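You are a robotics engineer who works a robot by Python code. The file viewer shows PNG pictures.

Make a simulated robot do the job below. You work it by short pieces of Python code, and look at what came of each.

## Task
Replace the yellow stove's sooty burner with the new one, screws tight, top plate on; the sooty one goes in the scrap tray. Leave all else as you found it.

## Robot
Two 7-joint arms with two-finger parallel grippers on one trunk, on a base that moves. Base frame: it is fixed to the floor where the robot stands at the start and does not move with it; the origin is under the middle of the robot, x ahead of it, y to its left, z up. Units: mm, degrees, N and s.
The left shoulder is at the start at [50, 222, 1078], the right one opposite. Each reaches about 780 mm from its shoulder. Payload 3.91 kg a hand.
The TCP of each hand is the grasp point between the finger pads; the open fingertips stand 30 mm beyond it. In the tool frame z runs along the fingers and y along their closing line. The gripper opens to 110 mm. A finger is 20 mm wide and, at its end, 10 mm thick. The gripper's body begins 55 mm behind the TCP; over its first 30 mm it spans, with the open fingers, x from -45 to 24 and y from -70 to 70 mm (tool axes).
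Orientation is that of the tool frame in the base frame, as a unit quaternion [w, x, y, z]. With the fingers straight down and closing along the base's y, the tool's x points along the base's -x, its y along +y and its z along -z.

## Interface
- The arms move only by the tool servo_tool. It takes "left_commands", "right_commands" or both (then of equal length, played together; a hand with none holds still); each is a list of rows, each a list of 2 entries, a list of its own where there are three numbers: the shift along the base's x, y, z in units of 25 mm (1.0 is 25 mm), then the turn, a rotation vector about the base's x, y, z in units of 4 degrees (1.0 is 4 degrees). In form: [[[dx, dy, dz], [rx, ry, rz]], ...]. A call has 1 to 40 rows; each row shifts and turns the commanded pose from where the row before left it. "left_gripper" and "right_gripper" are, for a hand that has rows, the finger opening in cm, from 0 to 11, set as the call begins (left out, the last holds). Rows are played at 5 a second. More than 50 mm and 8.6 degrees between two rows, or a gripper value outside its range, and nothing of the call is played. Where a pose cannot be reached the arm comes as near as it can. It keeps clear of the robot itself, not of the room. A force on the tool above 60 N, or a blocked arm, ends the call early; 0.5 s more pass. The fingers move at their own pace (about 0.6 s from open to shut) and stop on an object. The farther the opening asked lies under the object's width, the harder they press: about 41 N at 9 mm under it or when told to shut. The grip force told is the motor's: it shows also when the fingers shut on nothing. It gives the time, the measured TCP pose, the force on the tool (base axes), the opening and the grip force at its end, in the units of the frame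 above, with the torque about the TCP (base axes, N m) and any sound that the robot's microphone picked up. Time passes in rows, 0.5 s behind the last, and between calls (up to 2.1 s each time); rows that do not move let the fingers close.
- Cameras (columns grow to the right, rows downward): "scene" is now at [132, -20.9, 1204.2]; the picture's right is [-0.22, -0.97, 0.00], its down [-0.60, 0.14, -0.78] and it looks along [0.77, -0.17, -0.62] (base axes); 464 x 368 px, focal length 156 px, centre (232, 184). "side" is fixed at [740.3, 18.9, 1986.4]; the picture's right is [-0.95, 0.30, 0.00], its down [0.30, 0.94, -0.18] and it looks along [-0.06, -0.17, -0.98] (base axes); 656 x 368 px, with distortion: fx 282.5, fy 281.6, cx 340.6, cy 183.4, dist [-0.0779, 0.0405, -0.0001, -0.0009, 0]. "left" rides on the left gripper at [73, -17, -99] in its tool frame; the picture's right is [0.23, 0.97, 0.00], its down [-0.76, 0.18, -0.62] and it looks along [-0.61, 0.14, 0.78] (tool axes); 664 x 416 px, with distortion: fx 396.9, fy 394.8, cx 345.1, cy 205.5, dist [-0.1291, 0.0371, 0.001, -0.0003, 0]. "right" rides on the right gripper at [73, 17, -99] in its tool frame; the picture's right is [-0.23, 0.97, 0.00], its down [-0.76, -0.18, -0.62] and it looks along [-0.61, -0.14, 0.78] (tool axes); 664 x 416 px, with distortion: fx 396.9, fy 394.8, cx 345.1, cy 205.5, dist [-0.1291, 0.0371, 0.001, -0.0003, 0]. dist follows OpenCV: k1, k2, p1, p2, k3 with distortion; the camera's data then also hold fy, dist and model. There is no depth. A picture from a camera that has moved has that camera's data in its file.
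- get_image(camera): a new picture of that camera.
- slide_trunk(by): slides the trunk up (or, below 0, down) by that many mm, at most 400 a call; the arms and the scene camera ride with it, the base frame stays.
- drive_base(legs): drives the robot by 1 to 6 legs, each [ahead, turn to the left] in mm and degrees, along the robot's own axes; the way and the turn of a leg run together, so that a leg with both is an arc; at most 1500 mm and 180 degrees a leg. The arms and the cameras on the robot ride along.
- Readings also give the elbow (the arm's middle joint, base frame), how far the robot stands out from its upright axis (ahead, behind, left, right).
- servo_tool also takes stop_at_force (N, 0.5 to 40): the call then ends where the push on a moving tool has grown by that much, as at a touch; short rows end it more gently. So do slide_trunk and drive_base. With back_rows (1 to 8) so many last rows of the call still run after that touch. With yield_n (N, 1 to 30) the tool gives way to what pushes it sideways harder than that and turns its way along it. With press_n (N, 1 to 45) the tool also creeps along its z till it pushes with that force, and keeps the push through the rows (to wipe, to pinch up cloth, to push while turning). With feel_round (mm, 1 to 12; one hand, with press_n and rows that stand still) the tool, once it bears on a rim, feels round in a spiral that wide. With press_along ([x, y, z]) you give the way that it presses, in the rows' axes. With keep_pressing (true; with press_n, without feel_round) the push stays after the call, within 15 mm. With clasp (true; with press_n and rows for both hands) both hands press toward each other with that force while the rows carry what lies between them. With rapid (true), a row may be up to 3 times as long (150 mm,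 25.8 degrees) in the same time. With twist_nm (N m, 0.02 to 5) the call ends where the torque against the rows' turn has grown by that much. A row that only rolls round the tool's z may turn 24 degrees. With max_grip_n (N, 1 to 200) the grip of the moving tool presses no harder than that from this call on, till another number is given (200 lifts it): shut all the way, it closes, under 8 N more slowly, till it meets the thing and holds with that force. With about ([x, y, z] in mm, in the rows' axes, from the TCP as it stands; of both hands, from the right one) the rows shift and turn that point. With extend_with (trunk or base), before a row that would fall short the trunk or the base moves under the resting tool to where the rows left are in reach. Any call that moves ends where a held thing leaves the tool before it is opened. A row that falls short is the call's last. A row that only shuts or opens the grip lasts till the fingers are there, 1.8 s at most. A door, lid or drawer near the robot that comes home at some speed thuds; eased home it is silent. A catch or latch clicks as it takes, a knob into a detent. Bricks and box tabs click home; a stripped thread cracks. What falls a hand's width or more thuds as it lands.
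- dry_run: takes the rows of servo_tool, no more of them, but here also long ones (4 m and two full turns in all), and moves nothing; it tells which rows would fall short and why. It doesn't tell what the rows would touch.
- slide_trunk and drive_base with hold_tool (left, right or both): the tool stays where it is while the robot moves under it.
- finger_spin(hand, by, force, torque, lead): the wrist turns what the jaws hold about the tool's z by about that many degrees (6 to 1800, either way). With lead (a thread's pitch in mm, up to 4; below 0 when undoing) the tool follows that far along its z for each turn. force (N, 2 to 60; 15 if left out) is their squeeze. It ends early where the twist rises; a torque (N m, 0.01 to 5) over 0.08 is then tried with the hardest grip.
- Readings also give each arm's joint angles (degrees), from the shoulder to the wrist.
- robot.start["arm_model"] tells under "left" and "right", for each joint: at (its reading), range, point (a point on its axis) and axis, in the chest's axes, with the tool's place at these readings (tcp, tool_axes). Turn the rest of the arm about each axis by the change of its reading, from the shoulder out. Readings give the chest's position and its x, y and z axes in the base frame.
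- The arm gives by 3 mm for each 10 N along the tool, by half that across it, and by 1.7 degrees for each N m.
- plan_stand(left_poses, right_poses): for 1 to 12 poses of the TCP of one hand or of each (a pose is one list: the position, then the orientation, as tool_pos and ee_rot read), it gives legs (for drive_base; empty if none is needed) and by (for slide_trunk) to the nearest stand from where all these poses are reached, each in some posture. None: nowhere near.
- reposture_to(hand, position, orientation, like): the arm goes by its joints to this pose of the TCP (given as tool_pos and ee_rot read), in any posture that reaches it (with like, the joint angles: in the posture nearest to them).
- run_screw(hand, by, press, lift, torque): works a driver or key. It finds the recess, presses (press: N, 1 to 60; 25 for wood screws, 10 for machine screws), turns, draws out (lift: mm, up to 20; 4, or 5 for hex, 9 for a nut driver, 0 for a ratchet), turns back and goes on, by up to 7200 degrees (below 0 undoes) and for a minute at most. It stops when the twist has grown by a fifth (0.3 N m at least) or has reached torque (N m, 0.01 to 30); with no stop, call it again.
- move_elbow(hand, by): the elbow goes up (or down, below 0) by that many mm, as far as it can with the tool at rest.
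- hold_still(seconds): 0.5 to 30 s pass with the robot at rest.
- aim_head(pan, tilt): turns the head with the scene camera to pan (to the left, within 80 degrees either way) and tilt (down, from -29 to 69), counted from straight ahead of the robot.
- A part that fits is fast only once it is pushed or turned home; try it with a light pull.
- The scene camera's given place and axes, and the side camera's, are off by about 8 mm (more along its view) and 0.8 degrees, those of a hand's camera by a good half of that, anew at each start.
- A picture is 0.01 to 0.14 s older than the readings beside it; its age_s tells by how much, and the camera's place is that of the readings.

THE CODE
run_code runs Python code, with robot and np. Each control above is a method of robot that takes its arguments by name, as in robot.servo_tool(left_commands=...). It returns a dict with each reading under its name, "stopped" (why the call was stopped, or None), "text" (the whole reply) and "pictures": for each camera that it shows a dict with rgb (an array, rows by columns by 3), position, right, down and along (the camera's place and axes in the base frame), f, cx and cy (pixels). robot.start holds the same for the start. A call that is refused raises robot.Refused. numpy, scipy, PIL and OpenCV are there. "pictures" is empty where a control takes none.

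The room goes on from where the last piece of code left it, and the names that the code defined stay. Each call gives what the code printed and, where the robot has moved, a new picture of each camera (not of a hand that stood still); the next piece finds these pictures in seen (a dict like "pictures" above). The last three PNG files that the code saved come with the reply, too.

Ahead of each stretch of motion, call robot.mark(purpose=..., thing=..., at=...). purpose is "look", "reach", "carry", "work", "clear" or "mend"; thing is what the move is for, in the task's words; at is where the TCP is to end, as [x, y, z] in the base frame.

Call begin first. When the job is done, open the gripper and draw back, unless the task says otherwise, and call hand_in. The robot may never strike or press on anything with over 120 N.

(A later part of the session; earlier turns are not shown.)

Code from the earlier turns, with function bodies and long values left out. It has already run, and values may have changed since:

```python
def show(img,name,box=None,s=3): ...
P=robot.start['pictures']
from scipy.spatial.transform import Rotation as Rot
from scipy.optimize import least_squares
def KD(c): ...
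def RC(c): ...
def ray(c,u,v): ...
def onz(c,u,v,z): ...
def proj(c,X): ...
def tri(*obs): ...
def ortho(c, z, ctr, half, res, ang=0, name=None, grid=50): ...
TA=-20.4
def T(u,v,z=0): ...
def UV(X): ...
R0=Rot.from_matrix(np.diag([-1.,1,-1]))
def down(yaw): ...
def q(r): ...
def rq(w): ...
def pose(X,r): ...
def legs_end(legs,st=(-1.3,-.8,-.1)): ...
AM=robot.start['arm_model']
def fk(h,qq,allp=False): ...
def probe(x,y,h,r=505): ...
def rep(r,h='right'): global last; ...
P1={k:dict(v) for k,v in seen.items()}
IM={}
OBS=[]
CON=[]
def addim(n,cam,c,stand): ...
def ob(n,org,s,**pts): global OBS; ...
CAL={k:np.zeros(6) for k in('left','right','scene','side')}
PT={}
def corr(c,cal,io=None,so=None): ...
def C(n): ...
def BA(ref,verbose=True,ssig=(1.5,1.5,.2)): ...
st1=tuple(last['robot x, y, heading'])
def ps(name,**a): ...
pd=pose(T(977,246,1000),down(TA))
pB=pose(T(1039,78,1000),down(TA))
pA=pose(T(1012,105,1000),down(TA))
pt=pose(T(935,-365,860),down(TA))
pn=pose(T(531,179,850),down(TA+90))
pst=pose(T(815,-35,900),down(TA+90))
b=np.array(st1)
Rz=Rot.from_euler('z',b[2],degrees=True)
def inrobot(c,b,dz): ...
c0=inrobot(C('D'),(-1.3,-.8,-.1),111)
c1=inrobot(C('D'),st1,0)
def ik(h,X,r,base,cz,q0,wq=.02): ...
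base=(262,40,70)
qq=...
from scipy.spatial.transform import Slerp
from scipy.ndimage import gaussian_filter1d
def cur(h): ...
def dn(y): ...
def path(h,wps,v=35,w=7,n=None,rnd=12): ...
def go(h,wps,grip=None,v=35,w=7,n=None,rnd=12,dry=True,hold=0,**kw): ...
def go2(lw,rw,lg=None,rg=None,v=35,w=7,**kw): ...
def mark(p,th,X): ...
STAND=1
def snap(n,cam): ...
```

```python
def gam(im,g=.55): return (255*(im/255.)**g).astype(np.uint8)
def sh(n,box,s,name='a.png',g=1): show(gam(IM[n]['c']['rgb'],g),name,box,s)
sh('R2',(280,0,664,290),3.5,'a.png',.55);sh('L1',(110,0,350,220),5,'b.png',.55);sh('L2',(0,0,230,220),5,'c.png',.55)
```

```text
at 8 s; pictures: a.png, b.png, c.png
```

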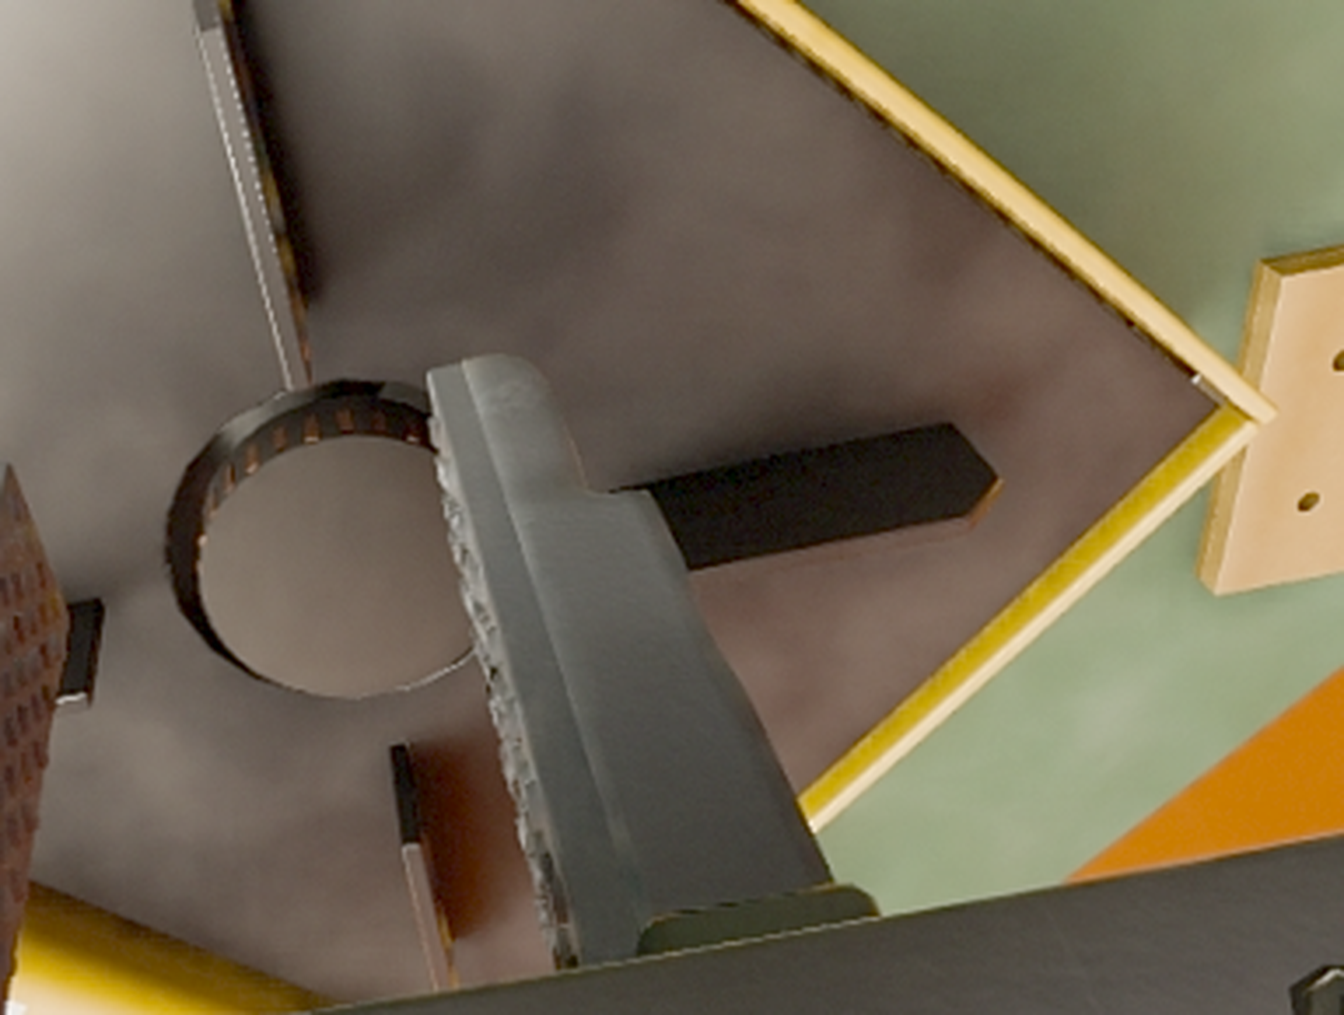

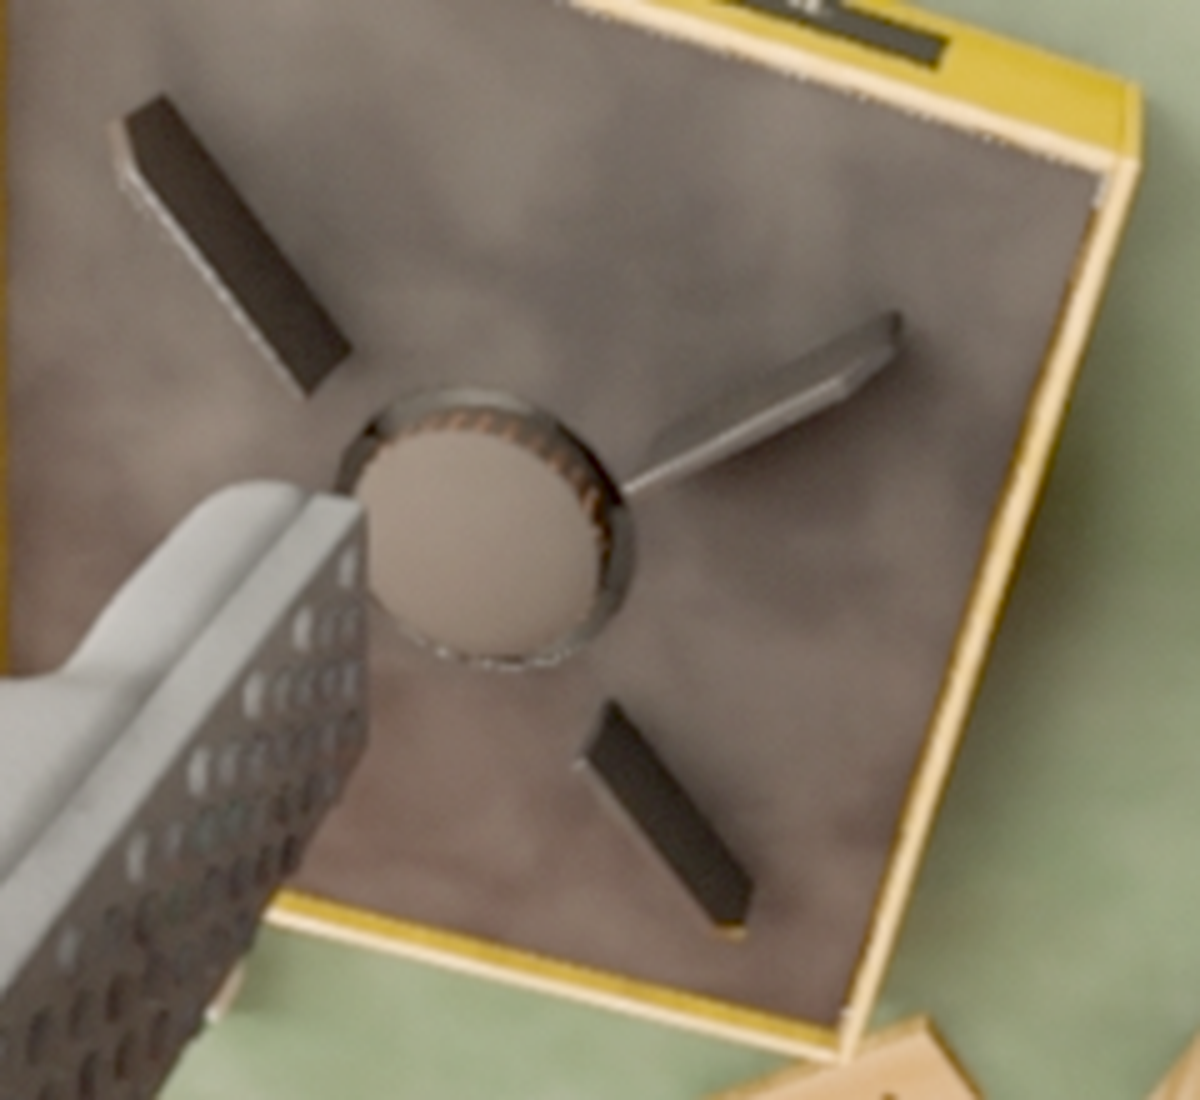

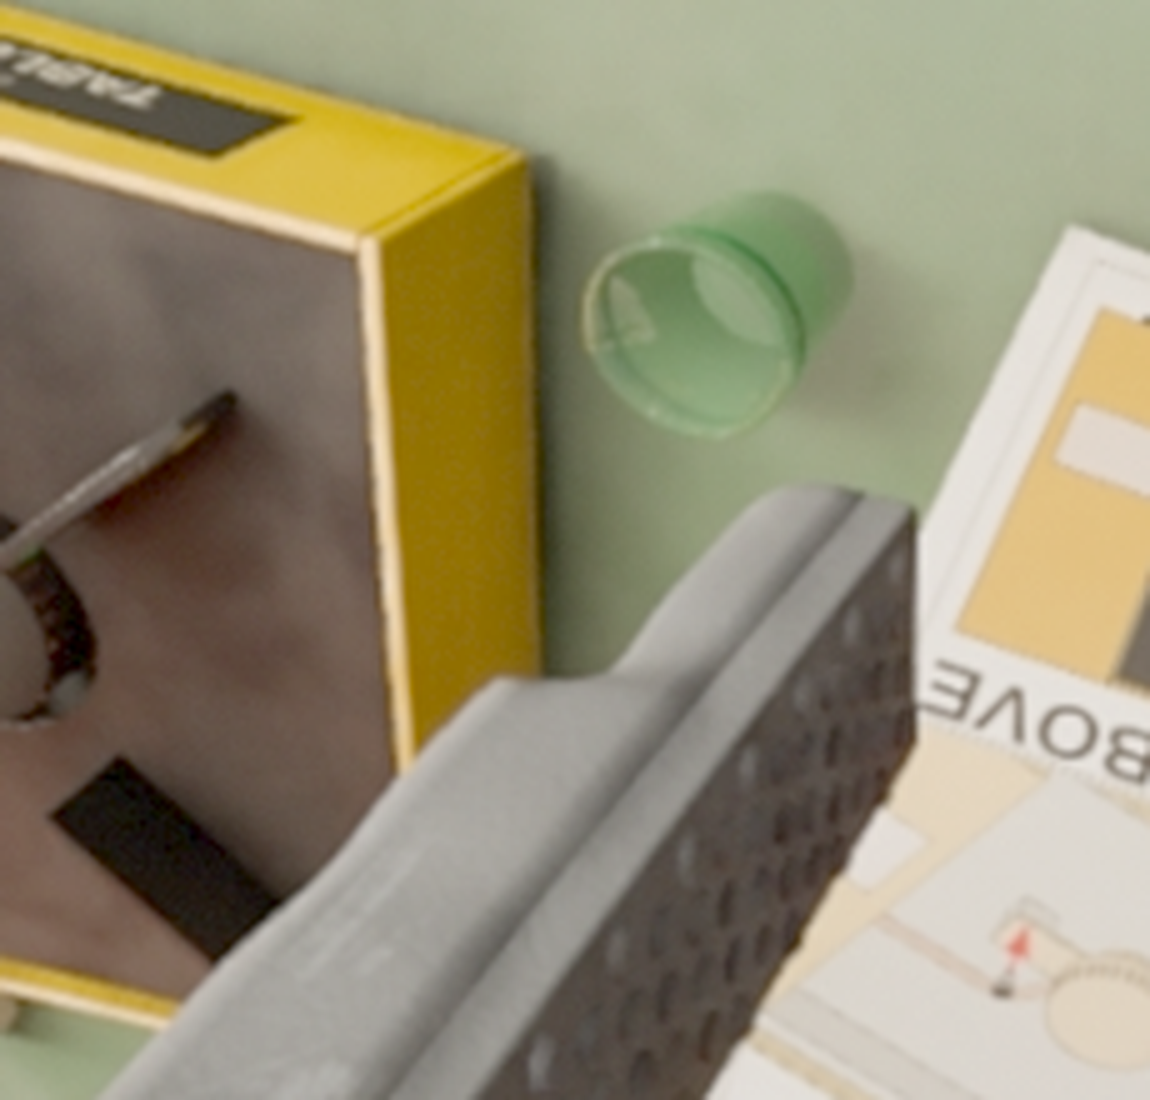

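```python
ob('R2',(280,0),3.5,f1i=(294,389,.7),f1o=(209,31,.7),f2ib=(103,598,.7),f2it=(89,696,.7),f3ob=(951,421),f3om=(1000,476,.7),rFL=(1277,413,1),hB=(1308,502),ob=(345,567,1.5),sb1=(1281,278,.7),sb2=(1218,596,.7))
ob('R2',(0,0),2,tip=(131,533))
ob('L1',(110,0),5,f1i=(626,490,.7),f1o=(838,384,1),f2ib=(353,350,.7),f2it=(311,394,.7),f3ob=(753,884),f3om=(745,924,.7),f3ib=(612,699),f3it=(584,754),rFL=(851,1060,1),rNL=(1139,157,.7),sNL=(1139,88,.7),bl1=(948,38),bl2=(938,72))
ob('L1',(0,0),3,sb1=(886,616,.7),sb2=(747,675,.7))
ob('L2',(0,0),5,f3ib=(120,757),f3it=(50,816),rNL=(382,240,.7),sNL=(526,154,.7),bl1=(300,119),bl2=(214,157),cbr=(1072,226),f1o=(138,453,1))
TOOLCAM={}
for h in('left','right'):
    c=P[h];X=np.array(robot.start[h+'_tool_pos']);A=rq(robot.start[h+'_ee_rot']).as_matrix();d=dict(c)
    d['position']=A.T@(c['position']-X)
    for k in('right','down','along'):d[k]=A.T@c[k]
    TOOLCAM[h]=d;print(h,d['position'],RC(d).round(4).tolist())
BA(1)
cr=corr(TOOLCAM['right'],CAL['right']);cl=corr(TOOLCAM['left'],CAL['left'])
for p in((192,154),(214,195),(507,85),(508,133),(282.5,132),(300,176),(402,106)):print(onz(cr,*p,30),onz(TOOLCAM['right'],*p,30))
for p in((183.4,102),(183.6,149),(494,166),(472,205)):print(onz(cl,*p,30),onz(TOOLCAM['left'],*p,30))
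```

```text
left [ 73.3 -17.9 -98.9] [[0.2285, 0.9736, -0.0014], [-0.7594, 0.1773, -0.626], [-0.6092, 0.144, 0.7798]]
right [ 73.1  18.8 -99.5] [[-0.2271, 0.9739, 0.0002], [-0.7628, -0.1778, -0.6216], [-0.6053, -0.1413, 0.7834]]
left [ 3.51 -0.3  -1.27  0.18 -0.36  0.22] +- [2.14 2.12 2.6  0.21 0.2  0.16]
right [-2.52  1.44  5.38  0.13  0.36 -0.16] +- [1.66 2.21 2.51 0.23 0.22 0.2 ]
scene [ 2.55 -0.28  3.26 -0.16 -0.69 -0.66] +- [2.82 3.09 2.83 0.26 0.23 0.2 ]
side [-1.61 -3.68 -8.74 -0.16 -0.05  0.1 ] +- [5.01 4.62 4.82 0.24 0.26 0.21]
{0: array([-1.41,  0.54, -0.07])}
TNL [448.9 749.3 803.6] +- [4.7 6.  5.9]
TNR [ 447.1 -497.9  800.6] +- [2.7 6.8 7. ]
bh [ 521.4 -221.6  817.8] +- [2.  1.9 3.6]
bl1 [688.5  36.5 829.7] +- [1.7 2.  3.5]
bl2 [687.8  37.5 864.6] +- [1.7 2.  3.3]
cb [859.7 199.  805. ] +- [3.8 2.2 5.6]
cbr [667.8 213.9 806. ] +- [2.  2.2 3.2]
ctr [ 819.3  201.1 1069.6] +- [2.4 1.9 3.2]
dtop [ 981.   249.3 1030.7] +- [3.2 2.4 4.2]
f1i [783.6  -0.9 905.4] +- [1.6 2.1 4.3]
f1o [745.2  37.  901.5] +- [1.5 1.8 3.6]
f2ib [785.5 -71.4 873. ] +- [1.4 2.3 4.1]
f2it [784.9 -70.8 905.3] +- [1.3 2.3 3.9]
f3ib [855.9   1.9 875.2] +- [1.9 2.1 3.8]
f3it [855.6   1.6 903.5] +- [1.9 2.  3.7]
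f3ob [908.3  47.5 862.2] +- [5.9 3.4 9.2]
f3om [897.6  49.  897.1] +- [6.7 3.8 9.5]
hA [1017.5  108.1  809.6] +- [3.8 2.3 5.6]
hB [1044.8   80.2  811.6] +- [3.6 2.3 4.9]
lFL [ 818.8 -164.3  898.4] +- [1.4 1.5 3.3]
lFR [ 819.7 -234.4  899.6] +- [1.4 1.5 3.3]
lNL [ 768.1 -165.7  898.3] +- [1.4 1.4 3.2]
lNR [ 769.7 -236.   898.9] +- [1.4 1.4 3.2]
nL [532.1 233.7 822.2] +- [2.7 2.5 3.9]
nR [530.8 128.8 820.8] +- [2.4 2.3 3.9]
ob [818.1 -34.5 883.9] +- [2.  3.  5.5]
rFL [949.3  86.7 877.4] +- [4.5 2.2 5.5]
rNL [688.   82.7 879.2] +- [1.8 2.  3.3]
sNL [688.5  81.8 811.8] +- [1.9 2.1 3.8]
sb1 [959.2 107.8 840. ] +- [19.4  4.6 23. ]
sb2 [1045.4   49.3  815.6] +- [10.5  5.1 11.3]
sh [972.1 244.8 880.1] +- [10.9  2.4 10.6]
tFL [1018.8 -302.5  831.1] +- [ 5.2  8.  10.5]
tFR [1016.5 -475.   825.7] +- [ 4.8  9.5 10.9]
tNL [ 897.  -297.   835.4] +- [4.4 3.5 6.2]
tNR [ 893.1 -462.   836. ] +- [4.2 5.5 6.9]
tip [ 618.2 -380.3  810. ] +- [1.8 1.5 3.6]
big [('L1', 'f1o', [0.9, -1.8]), ('R0', 'TNR', [-1.8, 1.1])]
[  9.1 -58.7  30. ] [ 11.2 -56.2  30. ]
[-10.9 -58.8  30. ] [ -9.2 -56.1  30. ]
[ 9.7 56.5 30. ] [12.3 61.9 30. ]
[-9.1 56.8 30. ] [-7.  62.4 30. ]
[  9.5 -22.4  30. ] [ 11.8 -19.   30. ]
[-10.2 -22.   30. ] [ -8.4 -18.5  30. ]
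[ 9.6 20.6 30. ] [12.1 25.  30. ]
[  6.2 -56.5  30. ] [  5.5 -60.3  30. ]
[-13.7 -56.5  30. ] [-14.3 -60.4  30. ]
[ 6.8 63.1 30. ] [ 5.4 58.4 30. ]
[-13.8  63.   30. ] [-14.9  58.   30. ]
at 8 s; pictures: none, as the robot has not moved
```

```python
for h,s in(('left',-1),('right',1)):
    al=np.array([-.6072,-s*.1425,.7816]);al/=np.linalg.norm(al);ri=np.array([-s*.2285,.9735,0]);ri-=al*(ri@al);ri/=np.linalg.norm(ri)
    TOOLCAM[h].update(position=np.array([73,s*17.2,-99.]),along=al,right=ri,down=np.cross(al,ri))
def padcon(p,a):
    cr=corr(TOOLCAM['right'],a['right']);cl=corr(TOOLCAM['left'],a['left'])
    r=np.array([onz(cr,*x,30) for x in((192,154),(214,195),(507,85),(508,133))]);l=np.array([onz(cl,*x,30) for x in((183.4,102),(183.6,149),(494,166),(472,205))])
    wr=(r[2:,1].mean()-r[:2,1].mean())/2;wl=(l[2:,1].mean()-l[:2,1].mean())/2
    return np.array([r[:,0].mean()/.6,r[:,1].mean()/.4,l[:,0].mean()/.6,l[:,1].mean()/.4,(wr-wl)/.4,(wr-57)/1.5])
CON.append(padcon)
OBS=[o for o in OBS if o[1] not in('sb1',) and not(o[0]=='L1' and o[1]=='f1o')]
BA(1,['f1i','f1o','f2ib','f2it','f3ib','f3it','cbr','hB','rNL','rFL','sNL'])
d=PT['f1o']-PT['f1i'];d[2]=0;d/=np.linalg.norm(d);print(np.degrees(np.arctan2(*UV(d)[1::-1])))
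G=PT['f1i']+13*d;G[2]=945;print(UV(G))
go('right',[(G,dn(-45))])
snap('R3','right');sh('R3',(0,0,664,416),2,'a.png',.6)
```

```text
left [ 0.52 -5.29  4.4   0.54 -0.48  0.22] +- [0.69 0.75 2.05 0.2  0.17 0.14]
right [ 0.24  0.06  8.07  0.12  0.57 -0.25] +- [0.83 0.79 1.91 0.22 0.22 0.2 ]
scene [ 1.81  1.96  9.18 -0.1  -0.78 -0.65] +- [2.35 2.71 2.16 0.26 0.21 0.19]
side [-2.79 -3.7  -2.38 -0.13  0.01 -0.01] +- [5.04 4.51 4.13 0.23 0.26 0.2 ]
{0: array([-1.07,  0.16, -0.06])}
cbr [671.1 213.3 799.8] +- [1.4 1.2 2.5]
f1i [786.5  -1.8 898.9] +- [0.9 1.5 3.3]
f1o [747.5  36.8 894.5] +- [0.8 1.2 3. ]
f2ib [787.2 -71.4 869.5] +- [0.9 1.8 2.9]
f2it [786.7 -71.1 901.3] +- [0.8 1.9 2.7]
f3ib [859.7   1.  868.1] +- [1.6 1.5 2.9]
f3it [859.3   0.5 896.4] +- [1.5 1.4 2.8]
hB [1046.9   79.6  807.9] +- [3.5 1.9 4.5]
rFL [952.4  86.5 872.9] +- [4.4 1.8 5.2]
rNL [691.2  81.8 872. ] +- [1.2 1.1 2.5]
sNL [692.2  81.  804.4] +- [1.4 1.3 3.1]
big [('L0', 'TNL', [-1.7, 0.3]), ('L1', 'f2it', [-0.7, 1.0]), ('L1', 'f3om', [-0.0, 1.5]), ('R0', 'TNR', [-0.5, 2.0]), ('S1', 'rNL', [-0.1, 1.2])]
135.3042228272023
[777.2   7.4 945. ]
t 9.2 stop: None | uvz [779.3   9.2 944.4] F [-0.4, -0.8, 0.9] M [0.02, 0.03, -0.01] w 40.0 g 0.2
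  yaw,tv,tu [-45.2   0.1   0.2] J [78.6, 18.2, -82.1, 72.8, -101.4, 90.6, -74.9] elbow [ 618.  -233.  1133.8] base [253.8  26.5] 6.0 chest z 1189.8
  > right joints allow a turn about the tool's z of: [250.0, -90.0]
at 9 s; pictures: scene, right, side, a.png
```

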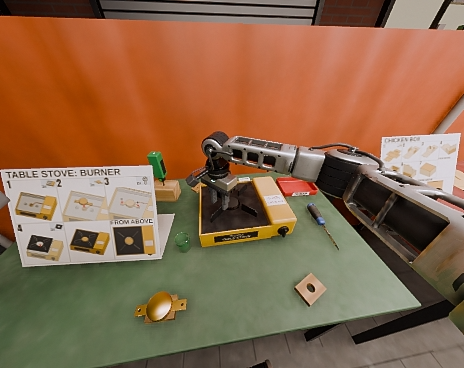

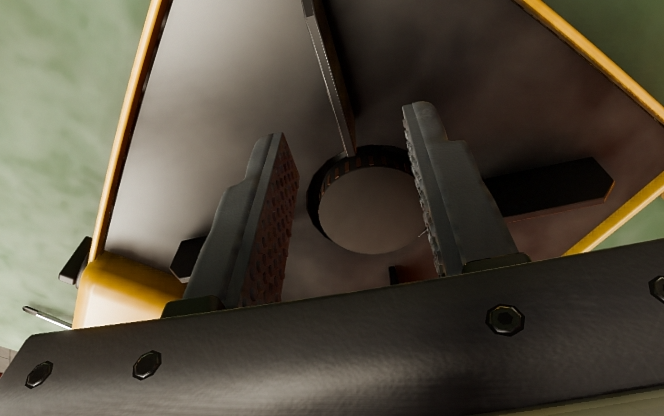

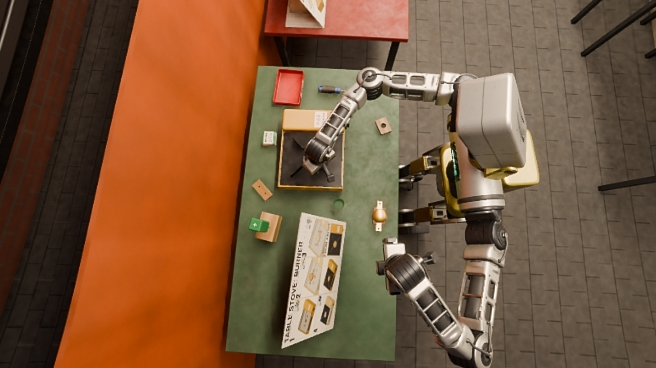

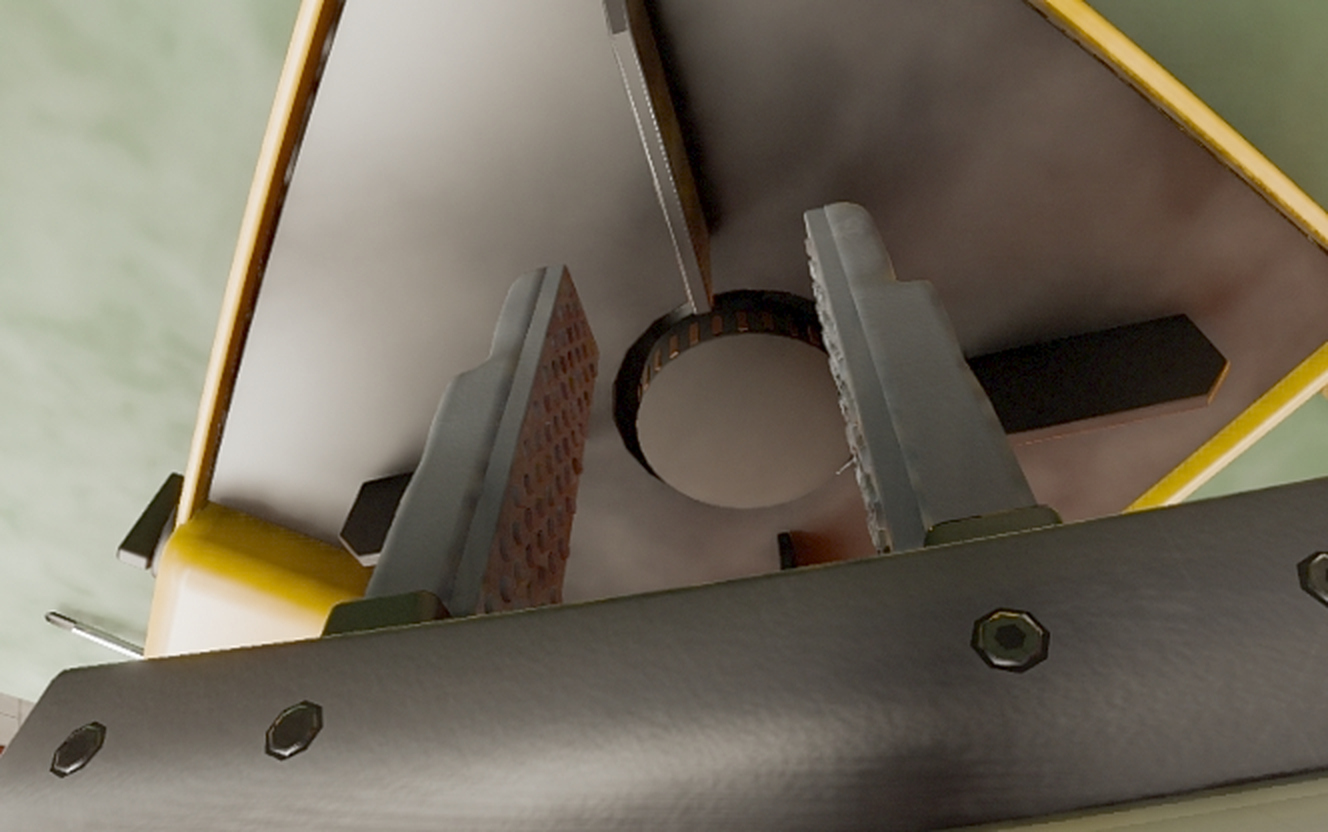

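```python
def toolfromcam(c,h):
    t=TOOLCAM[h];A=RC(c).T@RC(t);return np.array(c['position'])-A@t['position'],Rot.from_matrix(A)
def ypr(r): return (Rot.from_euler('z',-TA,degrees=True)*r*R0.inv()).as_euler('zyx',degrees=True)
for n in('R2','R3','L2'):
    X,r=toolfromcam(IM[n]['c'],IM[n]['cam']);print(n,UV(X),ypr(r),UV(IM[n]['tcp'][0]),ypr(IM[n]['tcp'][1]))
for i in range(2):
    r=robot.get_image(camera='right');print(r['pictures']['right']['position'],r.get('right_tool_pos'),r['text'][:200])
ob('R3',(0,0),2,f1i=(702,313,.7),f1o=(619,34,.7),f3ob=(1185,313),f3om=(1226,359,.7),tip=(46,617),f4ib=(785,532,.7))
ob('R2',(280,0),3.5,f4ib=(399,744,.7))
BA(1,['f1i','f1o','f2ib','f2it','f3ib','f3it','f3ob','f4ib','cbr','hB','rNL','rFL','sNL'])
for n,p in(('R2',(280+1218/3.5,405/3.5)),('R2',(158,198)),('R3',(105,250)),('R3',(172,0)),('R3',(513,0)),('L1',(110+1095/5,180/5)),('L1',(111,100))):print(UV(onz(C(n),*p,868)))
```

```text
R2 [ 766.1   15.4 1008.4] [-44.8   0.1  -0.2] [ 765.7   12.7 1007.9] [-44.8   0.   -0.2]
R3 [777.6   9.4 944.1] [-45.1   0.    0.4] [779.3   9.2 944.4] [-45.2   0.1   0.2]
L2 [ 554.8  339.  1197.9] [ 6.1  0.  -0. ] [ 555.6  338.8 1198.3] [ 6.1 -0.2 -0.2]
[ 717.2 -189.4 1043.6] None taken
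[ 717.2 -189.4 1043.6] None taken
left [ 0.77 -5.09  4.57  0.47 -0.41  0.29] +- [0.67 0.73 1.99 0.19 0.16 0.13]
right [ 0.63 -0.27  8.41  0.22  0.69 -0.18] +- [0.76 0.75 1.83 0.2  0.2  0.18]
scene [ 1.83  1.95  9.3  -0.11 -0.81 -0.6 ] +- [2.34 2.69 2.09 0.26 0.21 0.18]
side [-2.49 -3.26 -1.95 -0.18  0.02  0.03] +- [5.01 4.46 4.07 0.23 0.26 0.2 ]
{0: array([-1.05,  0.05, -0.07])}
cbr [670.8 212.5 800.2] +- [1.3 1.1 2.5]
f1i [786.3  -1.9 899.4] +- [0.7 1.3 2.5]
f1o [746.7  36.4 896.4] +- [0.6 1.1 2.9]
f2ib [787.1 -71.6 869.7] +- [0.8 1.8 2.9]
f2it [786.7 -71.3 901.4] +- [0.7 1.8 2.7]
f3ib [858.8   0.9 869.4] +- [1.5 1.4 2.8]
f3it [858.4   0.5 897.7] +- [1.5 1.4 2.7]
f3ob [905.6  47.5 864.7] +- [2.6 1.7 3.7]
f4ib [860.6 -72.7 867.6] +- [1.6 4.  4.6]
hB [1047.    79.   807.1] +- [3.4 1.8 4.5]
rFL [952.   86.  872.7] +- [4.3 1.8 5.1]
rNL [690.8  81.4 872.9] +- [1.1 1.1 2.5]
sNL [691.7  80.5 805.5] +- [1.2 1.3 3.1]
big [('L0', 'TNL', [-1.5, 0.4]), ('L1', 'f2it', [-0.7, 1.0]), ('L1', 'f3om', [-0.2, 1.3]), ('R0', 'TNR', [-0.6, 2.0]), ('R2', 'f1o', [-1.4, 0.0])]
[945.3  80.3 868. ]
[ 699.4 -155.6  868. ]
[ 699.4 -155.8  868. ]
[696.1   8.3 868. ]
[813.   78.9 868. ]
[699.3  74.2 868. ]
[ 852.6 -151.1  868. ]
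at 9 s; pictures: none, as the robot has not moved
```

```python
def cur(h): return toolfromcam(robot.get_image(camera=h)['pictures'][h],h)
Z0=[[0,0,0],[0,0,0]]
def grip(h,cm,n=3,**kw):
    r=robot.servo_tool(**{h+'_commands':[Z0]*n,h+'_gripper':cm},**kw);rep(r,h);return r
def where(h):
    X,r=cur(h)
    with np.printoptions(precision=2):print('  at',UV(X),ypr(r))
    return X,r
G=PT['f1i']+12*d;G[2]=901.5;print(UV(G))
r=go('right',[(G,dn(-44))],stop_at_force=6)
where('right')
if not r['stopped']:
    grip('right',0,4);PLG=where('right')
    snap('R4','right');sh('R4',(0,0,664,416),2,'a.png',.6)
```

```text
[777.8   6.5 901.5]
t 11.2 stop: None | uvz [776.5   4.7 903.7] F [-0.1, -1.0, -0.1] M [0.01, 0.02, 0.05] w 40.0 g 0.0
  yaw,tv,tu [-44.3   0.   -0.2] J [75.0, 17.9, -84.3, 71.3, -103.8, 86.6, -76.5] elbow [ 615.1 -229.9 1112.7] base [253.8  26.5] 6.0 chest z 1189.8
  > right joints allow a turn about the tool's z of: [270.0, -90.0]
  at [776.92   7.33 902.75] [-44.1    0.16  -0.15]
t 12.3 stop: None | uvz [777.9   5.3 903.9] F [2.0, 0.3, 0.9] M [0.04, -0.07, 0.08] w 3.8 g 41.1
  yaw,tv,tu [-43.9   0.1   0. ] J [75.0, 17.9, -84.3, 71.2, -103.8, 86.4, -76.8] elbow [ 615.1 -229.9 1112.7] base [253.8  26.5] 6.0 chest z 1189.8
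  > right joints allow a turn about the tool's z of: [270.0, -90.0]
  at [777.     7.03 902.23] [-43.91  -0.04   0.  ]
at 12 s; pictures: scene, right, side, a.png
```

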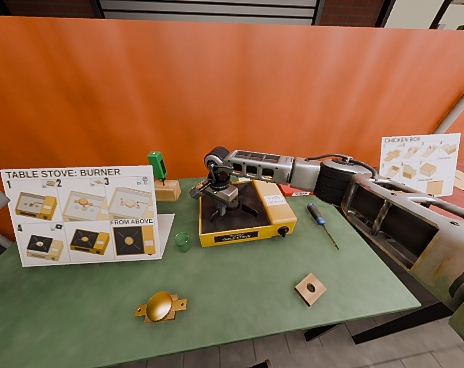

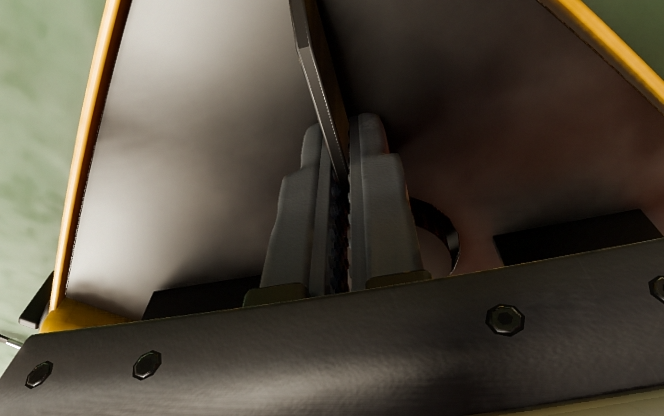

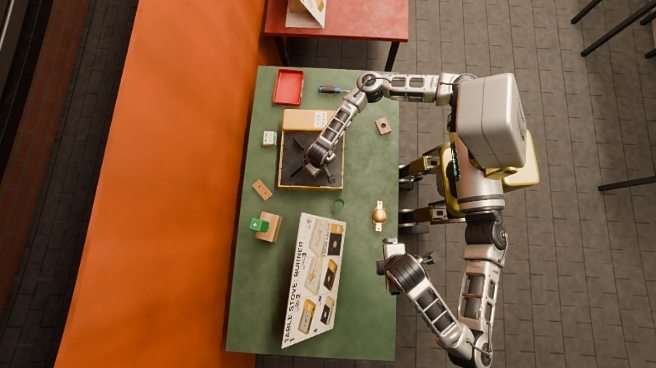

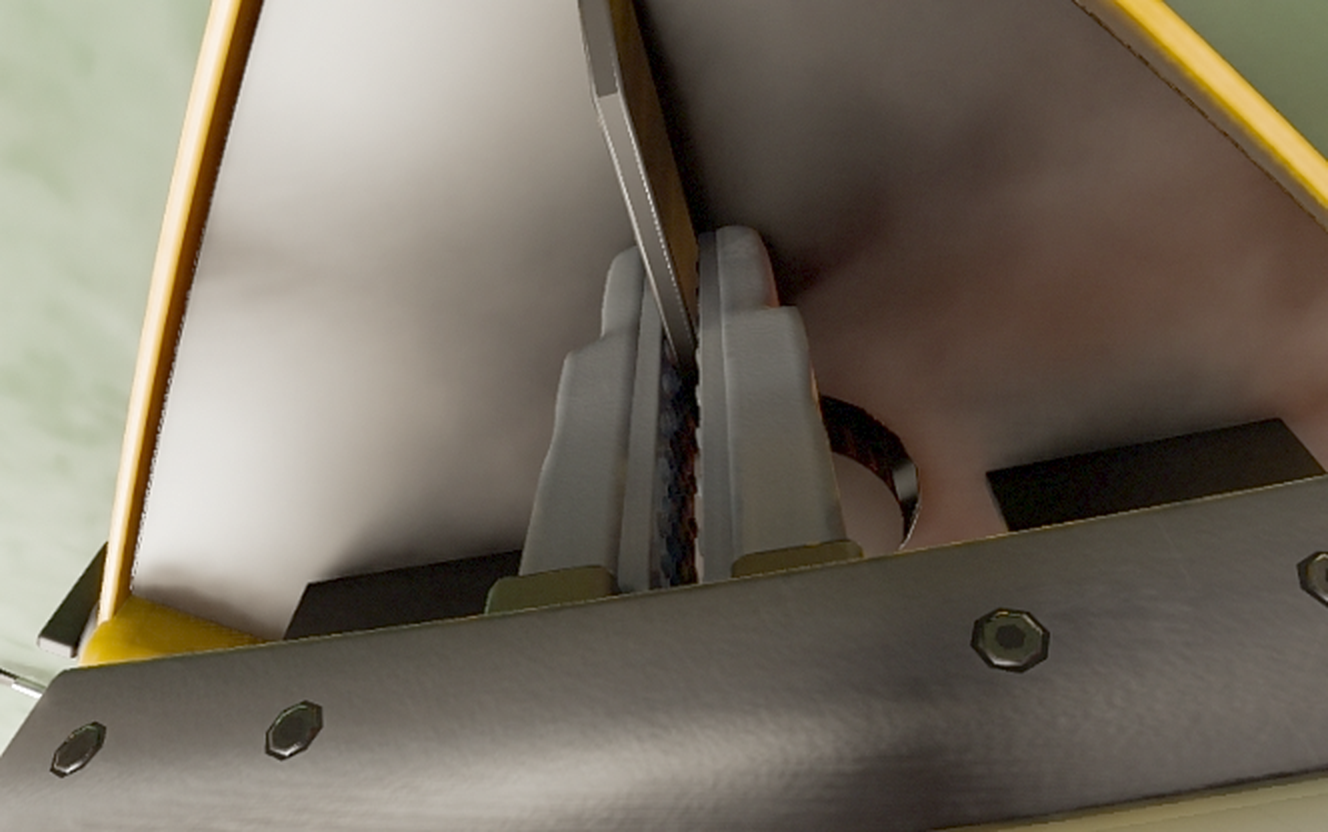

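```python
mark('carry','the top plate',T(606,10,835))
go('right',[(PLG[0]+[0,0,60],PLG[1])],v=12)
where('right')
snap('R5','right');sh('R5',(0,0,664,416),2,'a.png',.6)
show(snap('tmp','scene'),'b.png',(170,130,330,280),6)
```

```text
t 14.0 stop: None | uvz [777.6   6.2 965.1] F [0.2, -0.3, -3.6] M [0.21, 0.08, -0.03] w 3.8 g 40.9
  yaw,tv,tu [-44.2   0.2  -0.1] J [80.6, 18.8, -81.6, 73.9, -99.8, 92.8, -75.4] elbow [ 619.7 -234.1 1144.6] base [253.8  26.5] 6.0 chest z 1189.8
  > right joints allow a turn about the tool's z of: [260.0, -90.0]
  at [775.88   8.4  964.92] [-44.14   0.3   -0.03]
at 14 s; pictures: scene, right, side, a.png, b.png
```

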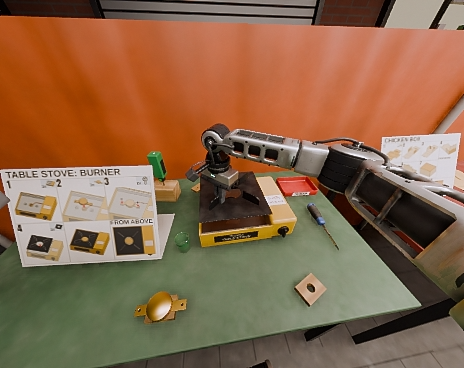

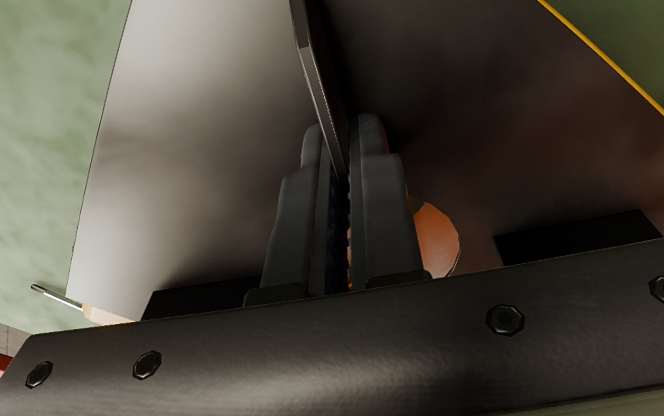

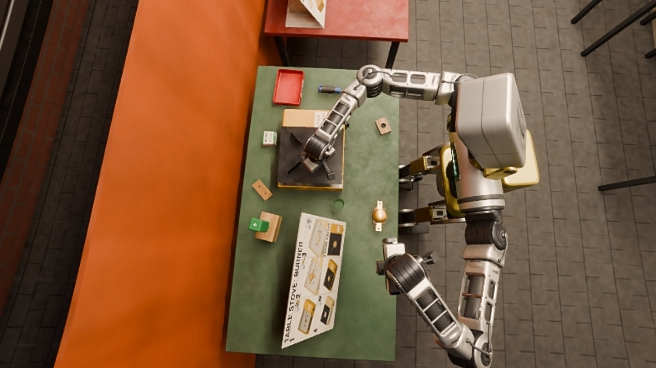

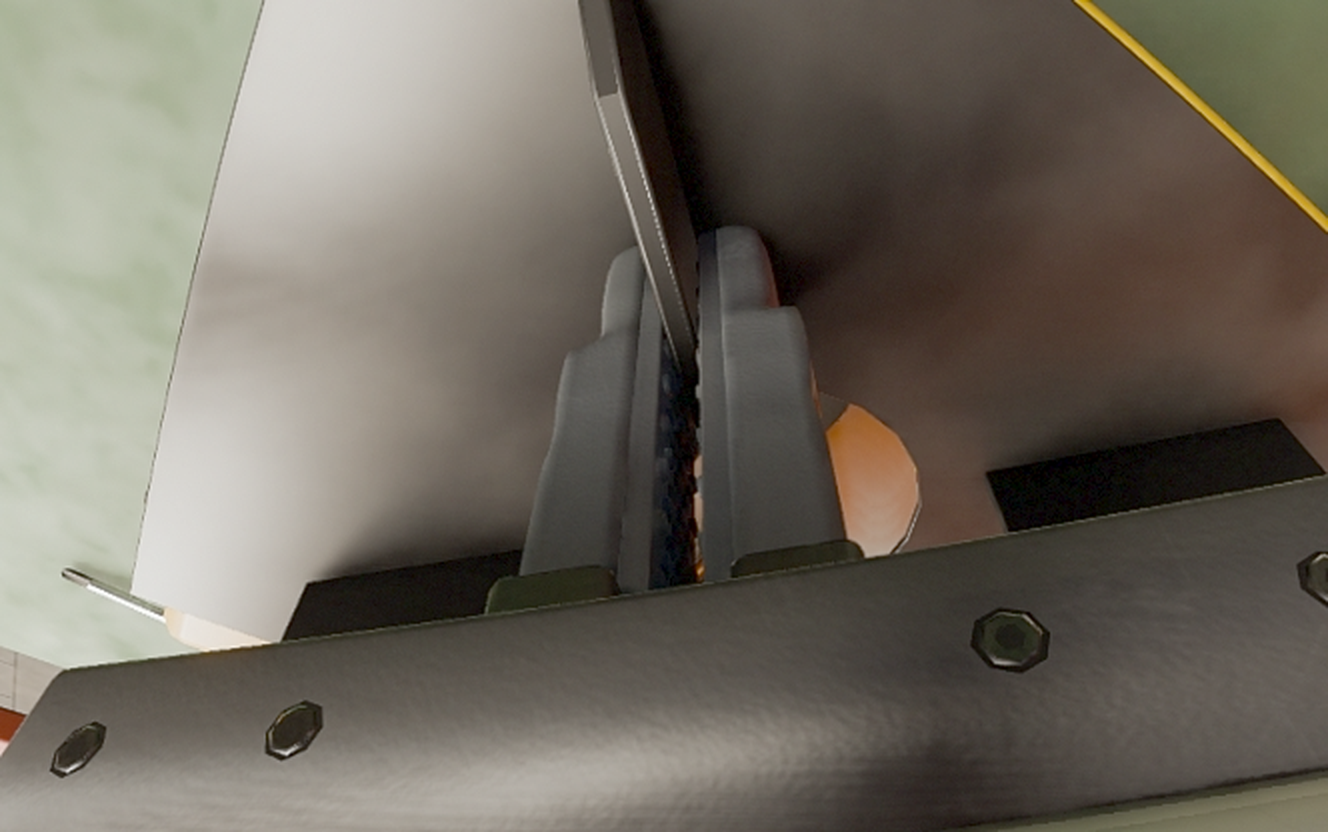

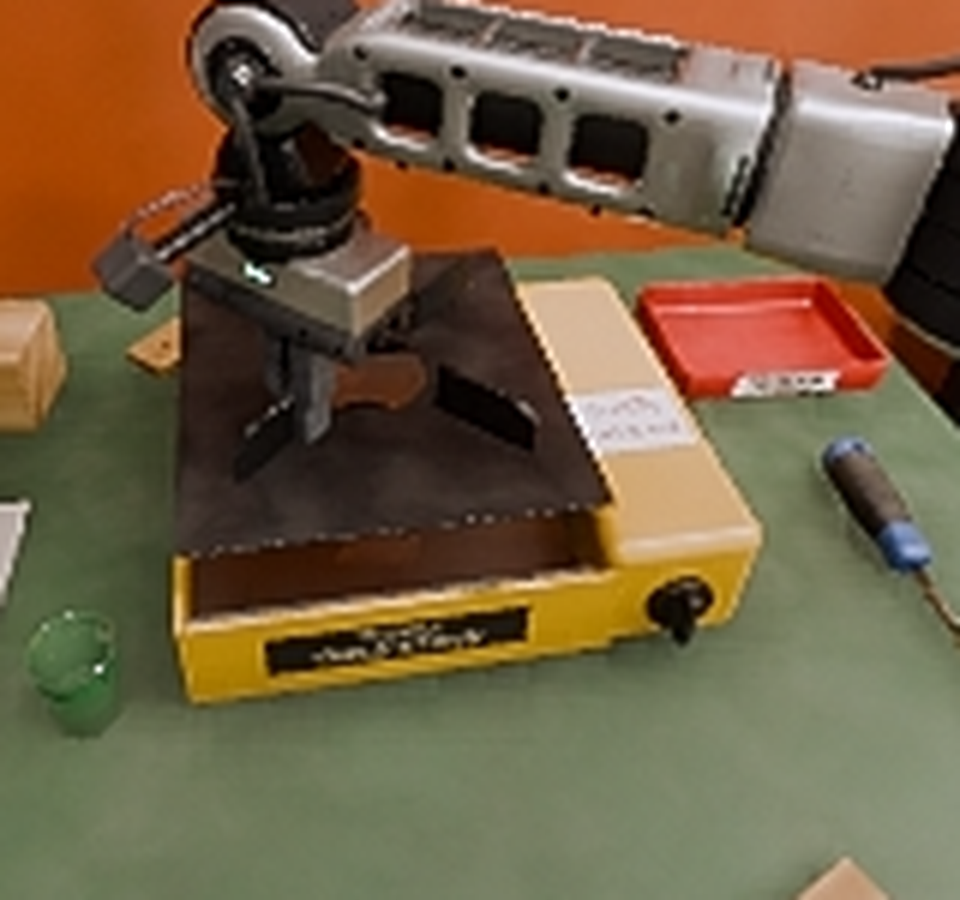

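```python
go('right',[(T(612,11.5,962),dn(-134)),(T(605,11.5,930),dn(-134)),(T(605,11.5,850),dn(-134))],v=30,w=6,rnd=8)
where('right')
snap('R6','right')
r=go('right',[(T(605,11.5,829),dn(-134))],v=4,stop_at_force=3)
PLD=where('right')
snap('R7','right');sh('R7',(0,0,664,416),2,'a.png',.6)
```

```text
t 19.0 stop: None | uvz [606.9  10.  849.6] F [0.1, -0.4, -4.5] M [0.11, -0.25, 0.0] w 3.8 g 41.7
  yaw,tv,tu [-133.7    0.2   -0.3] J [63.4, 26.4, -89.8, 108.7, -116.2, 87.0, 42.9] elbow [ 582.5 -277.7 1064.7] base [253.8  26.5] 6.0 chest z 1189.4
  > right joints allow a turn about the tool's z of: [150.0, -220.0]
  at [606.61  11.74 848.85] [-133.66    0.12   -0.16]
t 21.0 stop: stopped in row 7 (right hand): the force on the tool changed by as much as was asked; the commanded pose now lies on the row's line, as far along as the tool got | uvz [605.4   8.6 833.2] F [-1.0, 0.9, -2.7] M [0.13, -0.32, 0.04] w 3.8 g 41.0
  yaw,tv,tu [-134.2    0.2   -0.1] J [61.8, 26.4, -90.9, 107.3, -118.1, 85.1, 42.7] elbow [ 580.6 -278.3 1057.9] base [253.8  26.5] 6.0 chest z 1189.3
  > right joints allow a turn about the tool's z of: [160.0, -220.0]
  > stopped in row 7 (right hand): the force on the tool changed by as much as was asked; the commanded pose now lies on the row's line, as far along as the tool got
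  at [605.03   9.37 834.55] [-134.25    0.15   -0.11]
at 21 s; pictures: scene, right, side, a.png
```

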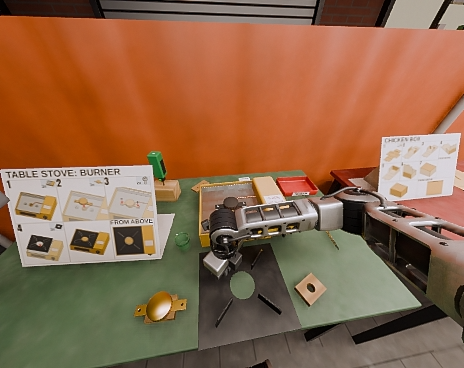

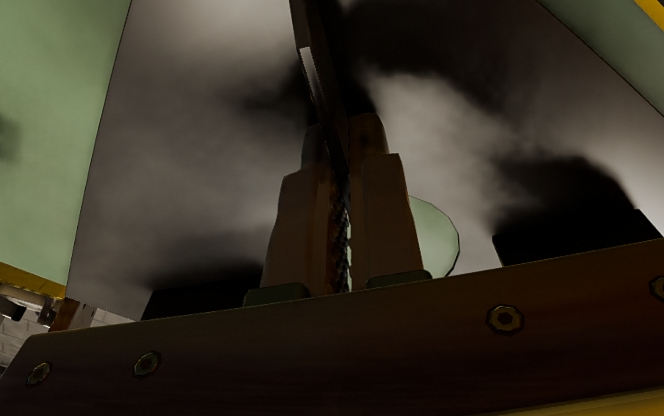

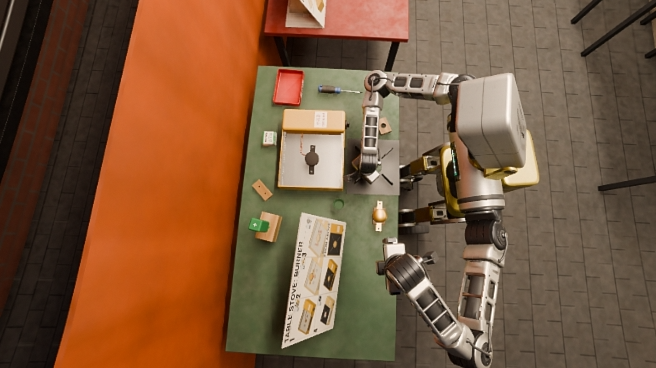

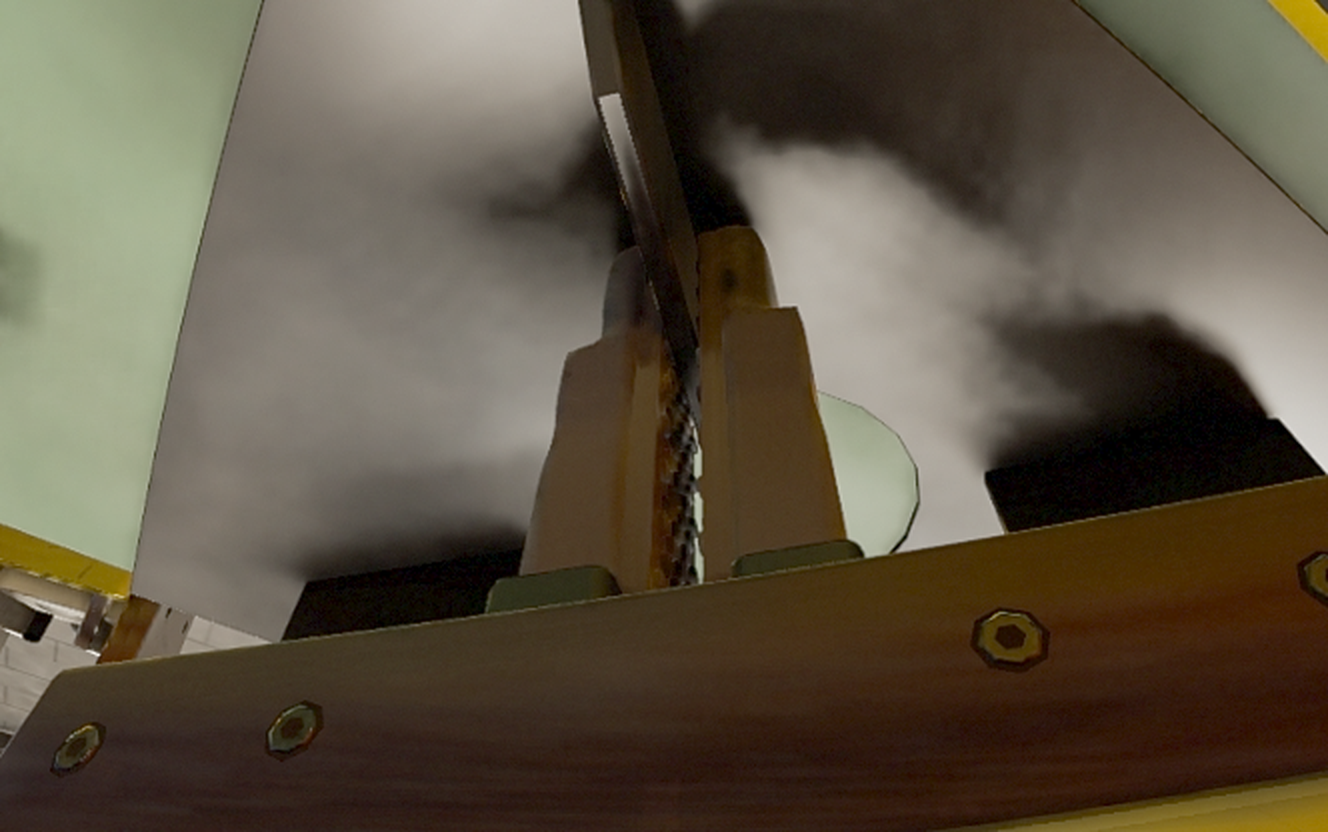

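```python
mark('clear','the top plate',T(590,-220,1060))
grip('right',4,1)
go('right',[(T(605,9.5,900),None),(T(590,-220,1060),dn(-90))],grip=9)
mark('reach','the electric screwdriver',T(982,249,1000))
r=robot.drive_base(legs=[[17,-68]]);rep(r,'left');STAND=2
snap('L3','left');sh('L3',(0,0,664,416),2,'a.png',.8)
show(snap('tmp','side'),'b.png',(330,70,550,260),5)
```

```text
t 21.7 stop: None | uvz [604.1   8.5 833.4] F [-0.4, 0.5, -0.3] M [-0.01, -0.01, 0.01] w 40.0 g 0.1
  yaw,tv,tu [-134.3    0.2   -0.1] J [61.7, 26.6, -90.9, 107.5, -118.2, 85.1, 42.8] elbow [ 579.  -277.3 1058.8] base [253.8  26.5] 6.0 chest z 1189.4
  > right joints allow a turn about the tool's z of: [160.0, -220.0]
t 25.0 stop: None | uvz [ 590.  -219.5 1058.8] F [-0.1, 0.9, 0.3] M [0.01, 0.01, -0.01] w 89.8 g 0.0
  yaw,tv,tu [-90.1  -0.2   0. ] J [81.9, 76.3, -66.9, 132.8, -81.0, 102.5, -26.7] elbow [ 447.5 -464.9 1184.1] base [253.8  26.5] 6.0 chest z 1189.4
  > right joints allow a turn about the tool's z of: [200.0, -140.0]
t 35.2 stop: stopped in leg 1: the robot was blocked (trunk on something outside, left, 0.80 m up); the commanded pose is now the measured one | uvz [ 692.1  -61.  1198.6] F [-0.4, -0.5, 0.9] M [0.0, -0.01, -0.04] w 110.0 g 0.2
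  yaw,tv,tu [-50.7  -0.1   0.1] J [123.9, 65.1, -88.4, 114.5, -62.0, 112.6, -124.6] elbow [ 749.8  195.  1271.1] base [270.1  21.7] -50.9 chest z 1187.7
  > stops so far: 1
  > stopped in leg 1: the robot was blocked (trunk on something outside, left, 0.80 m up); the commanded pose is now the measured one
at 35 s; pictures: scene, right, left, side, a.png, b.png
```

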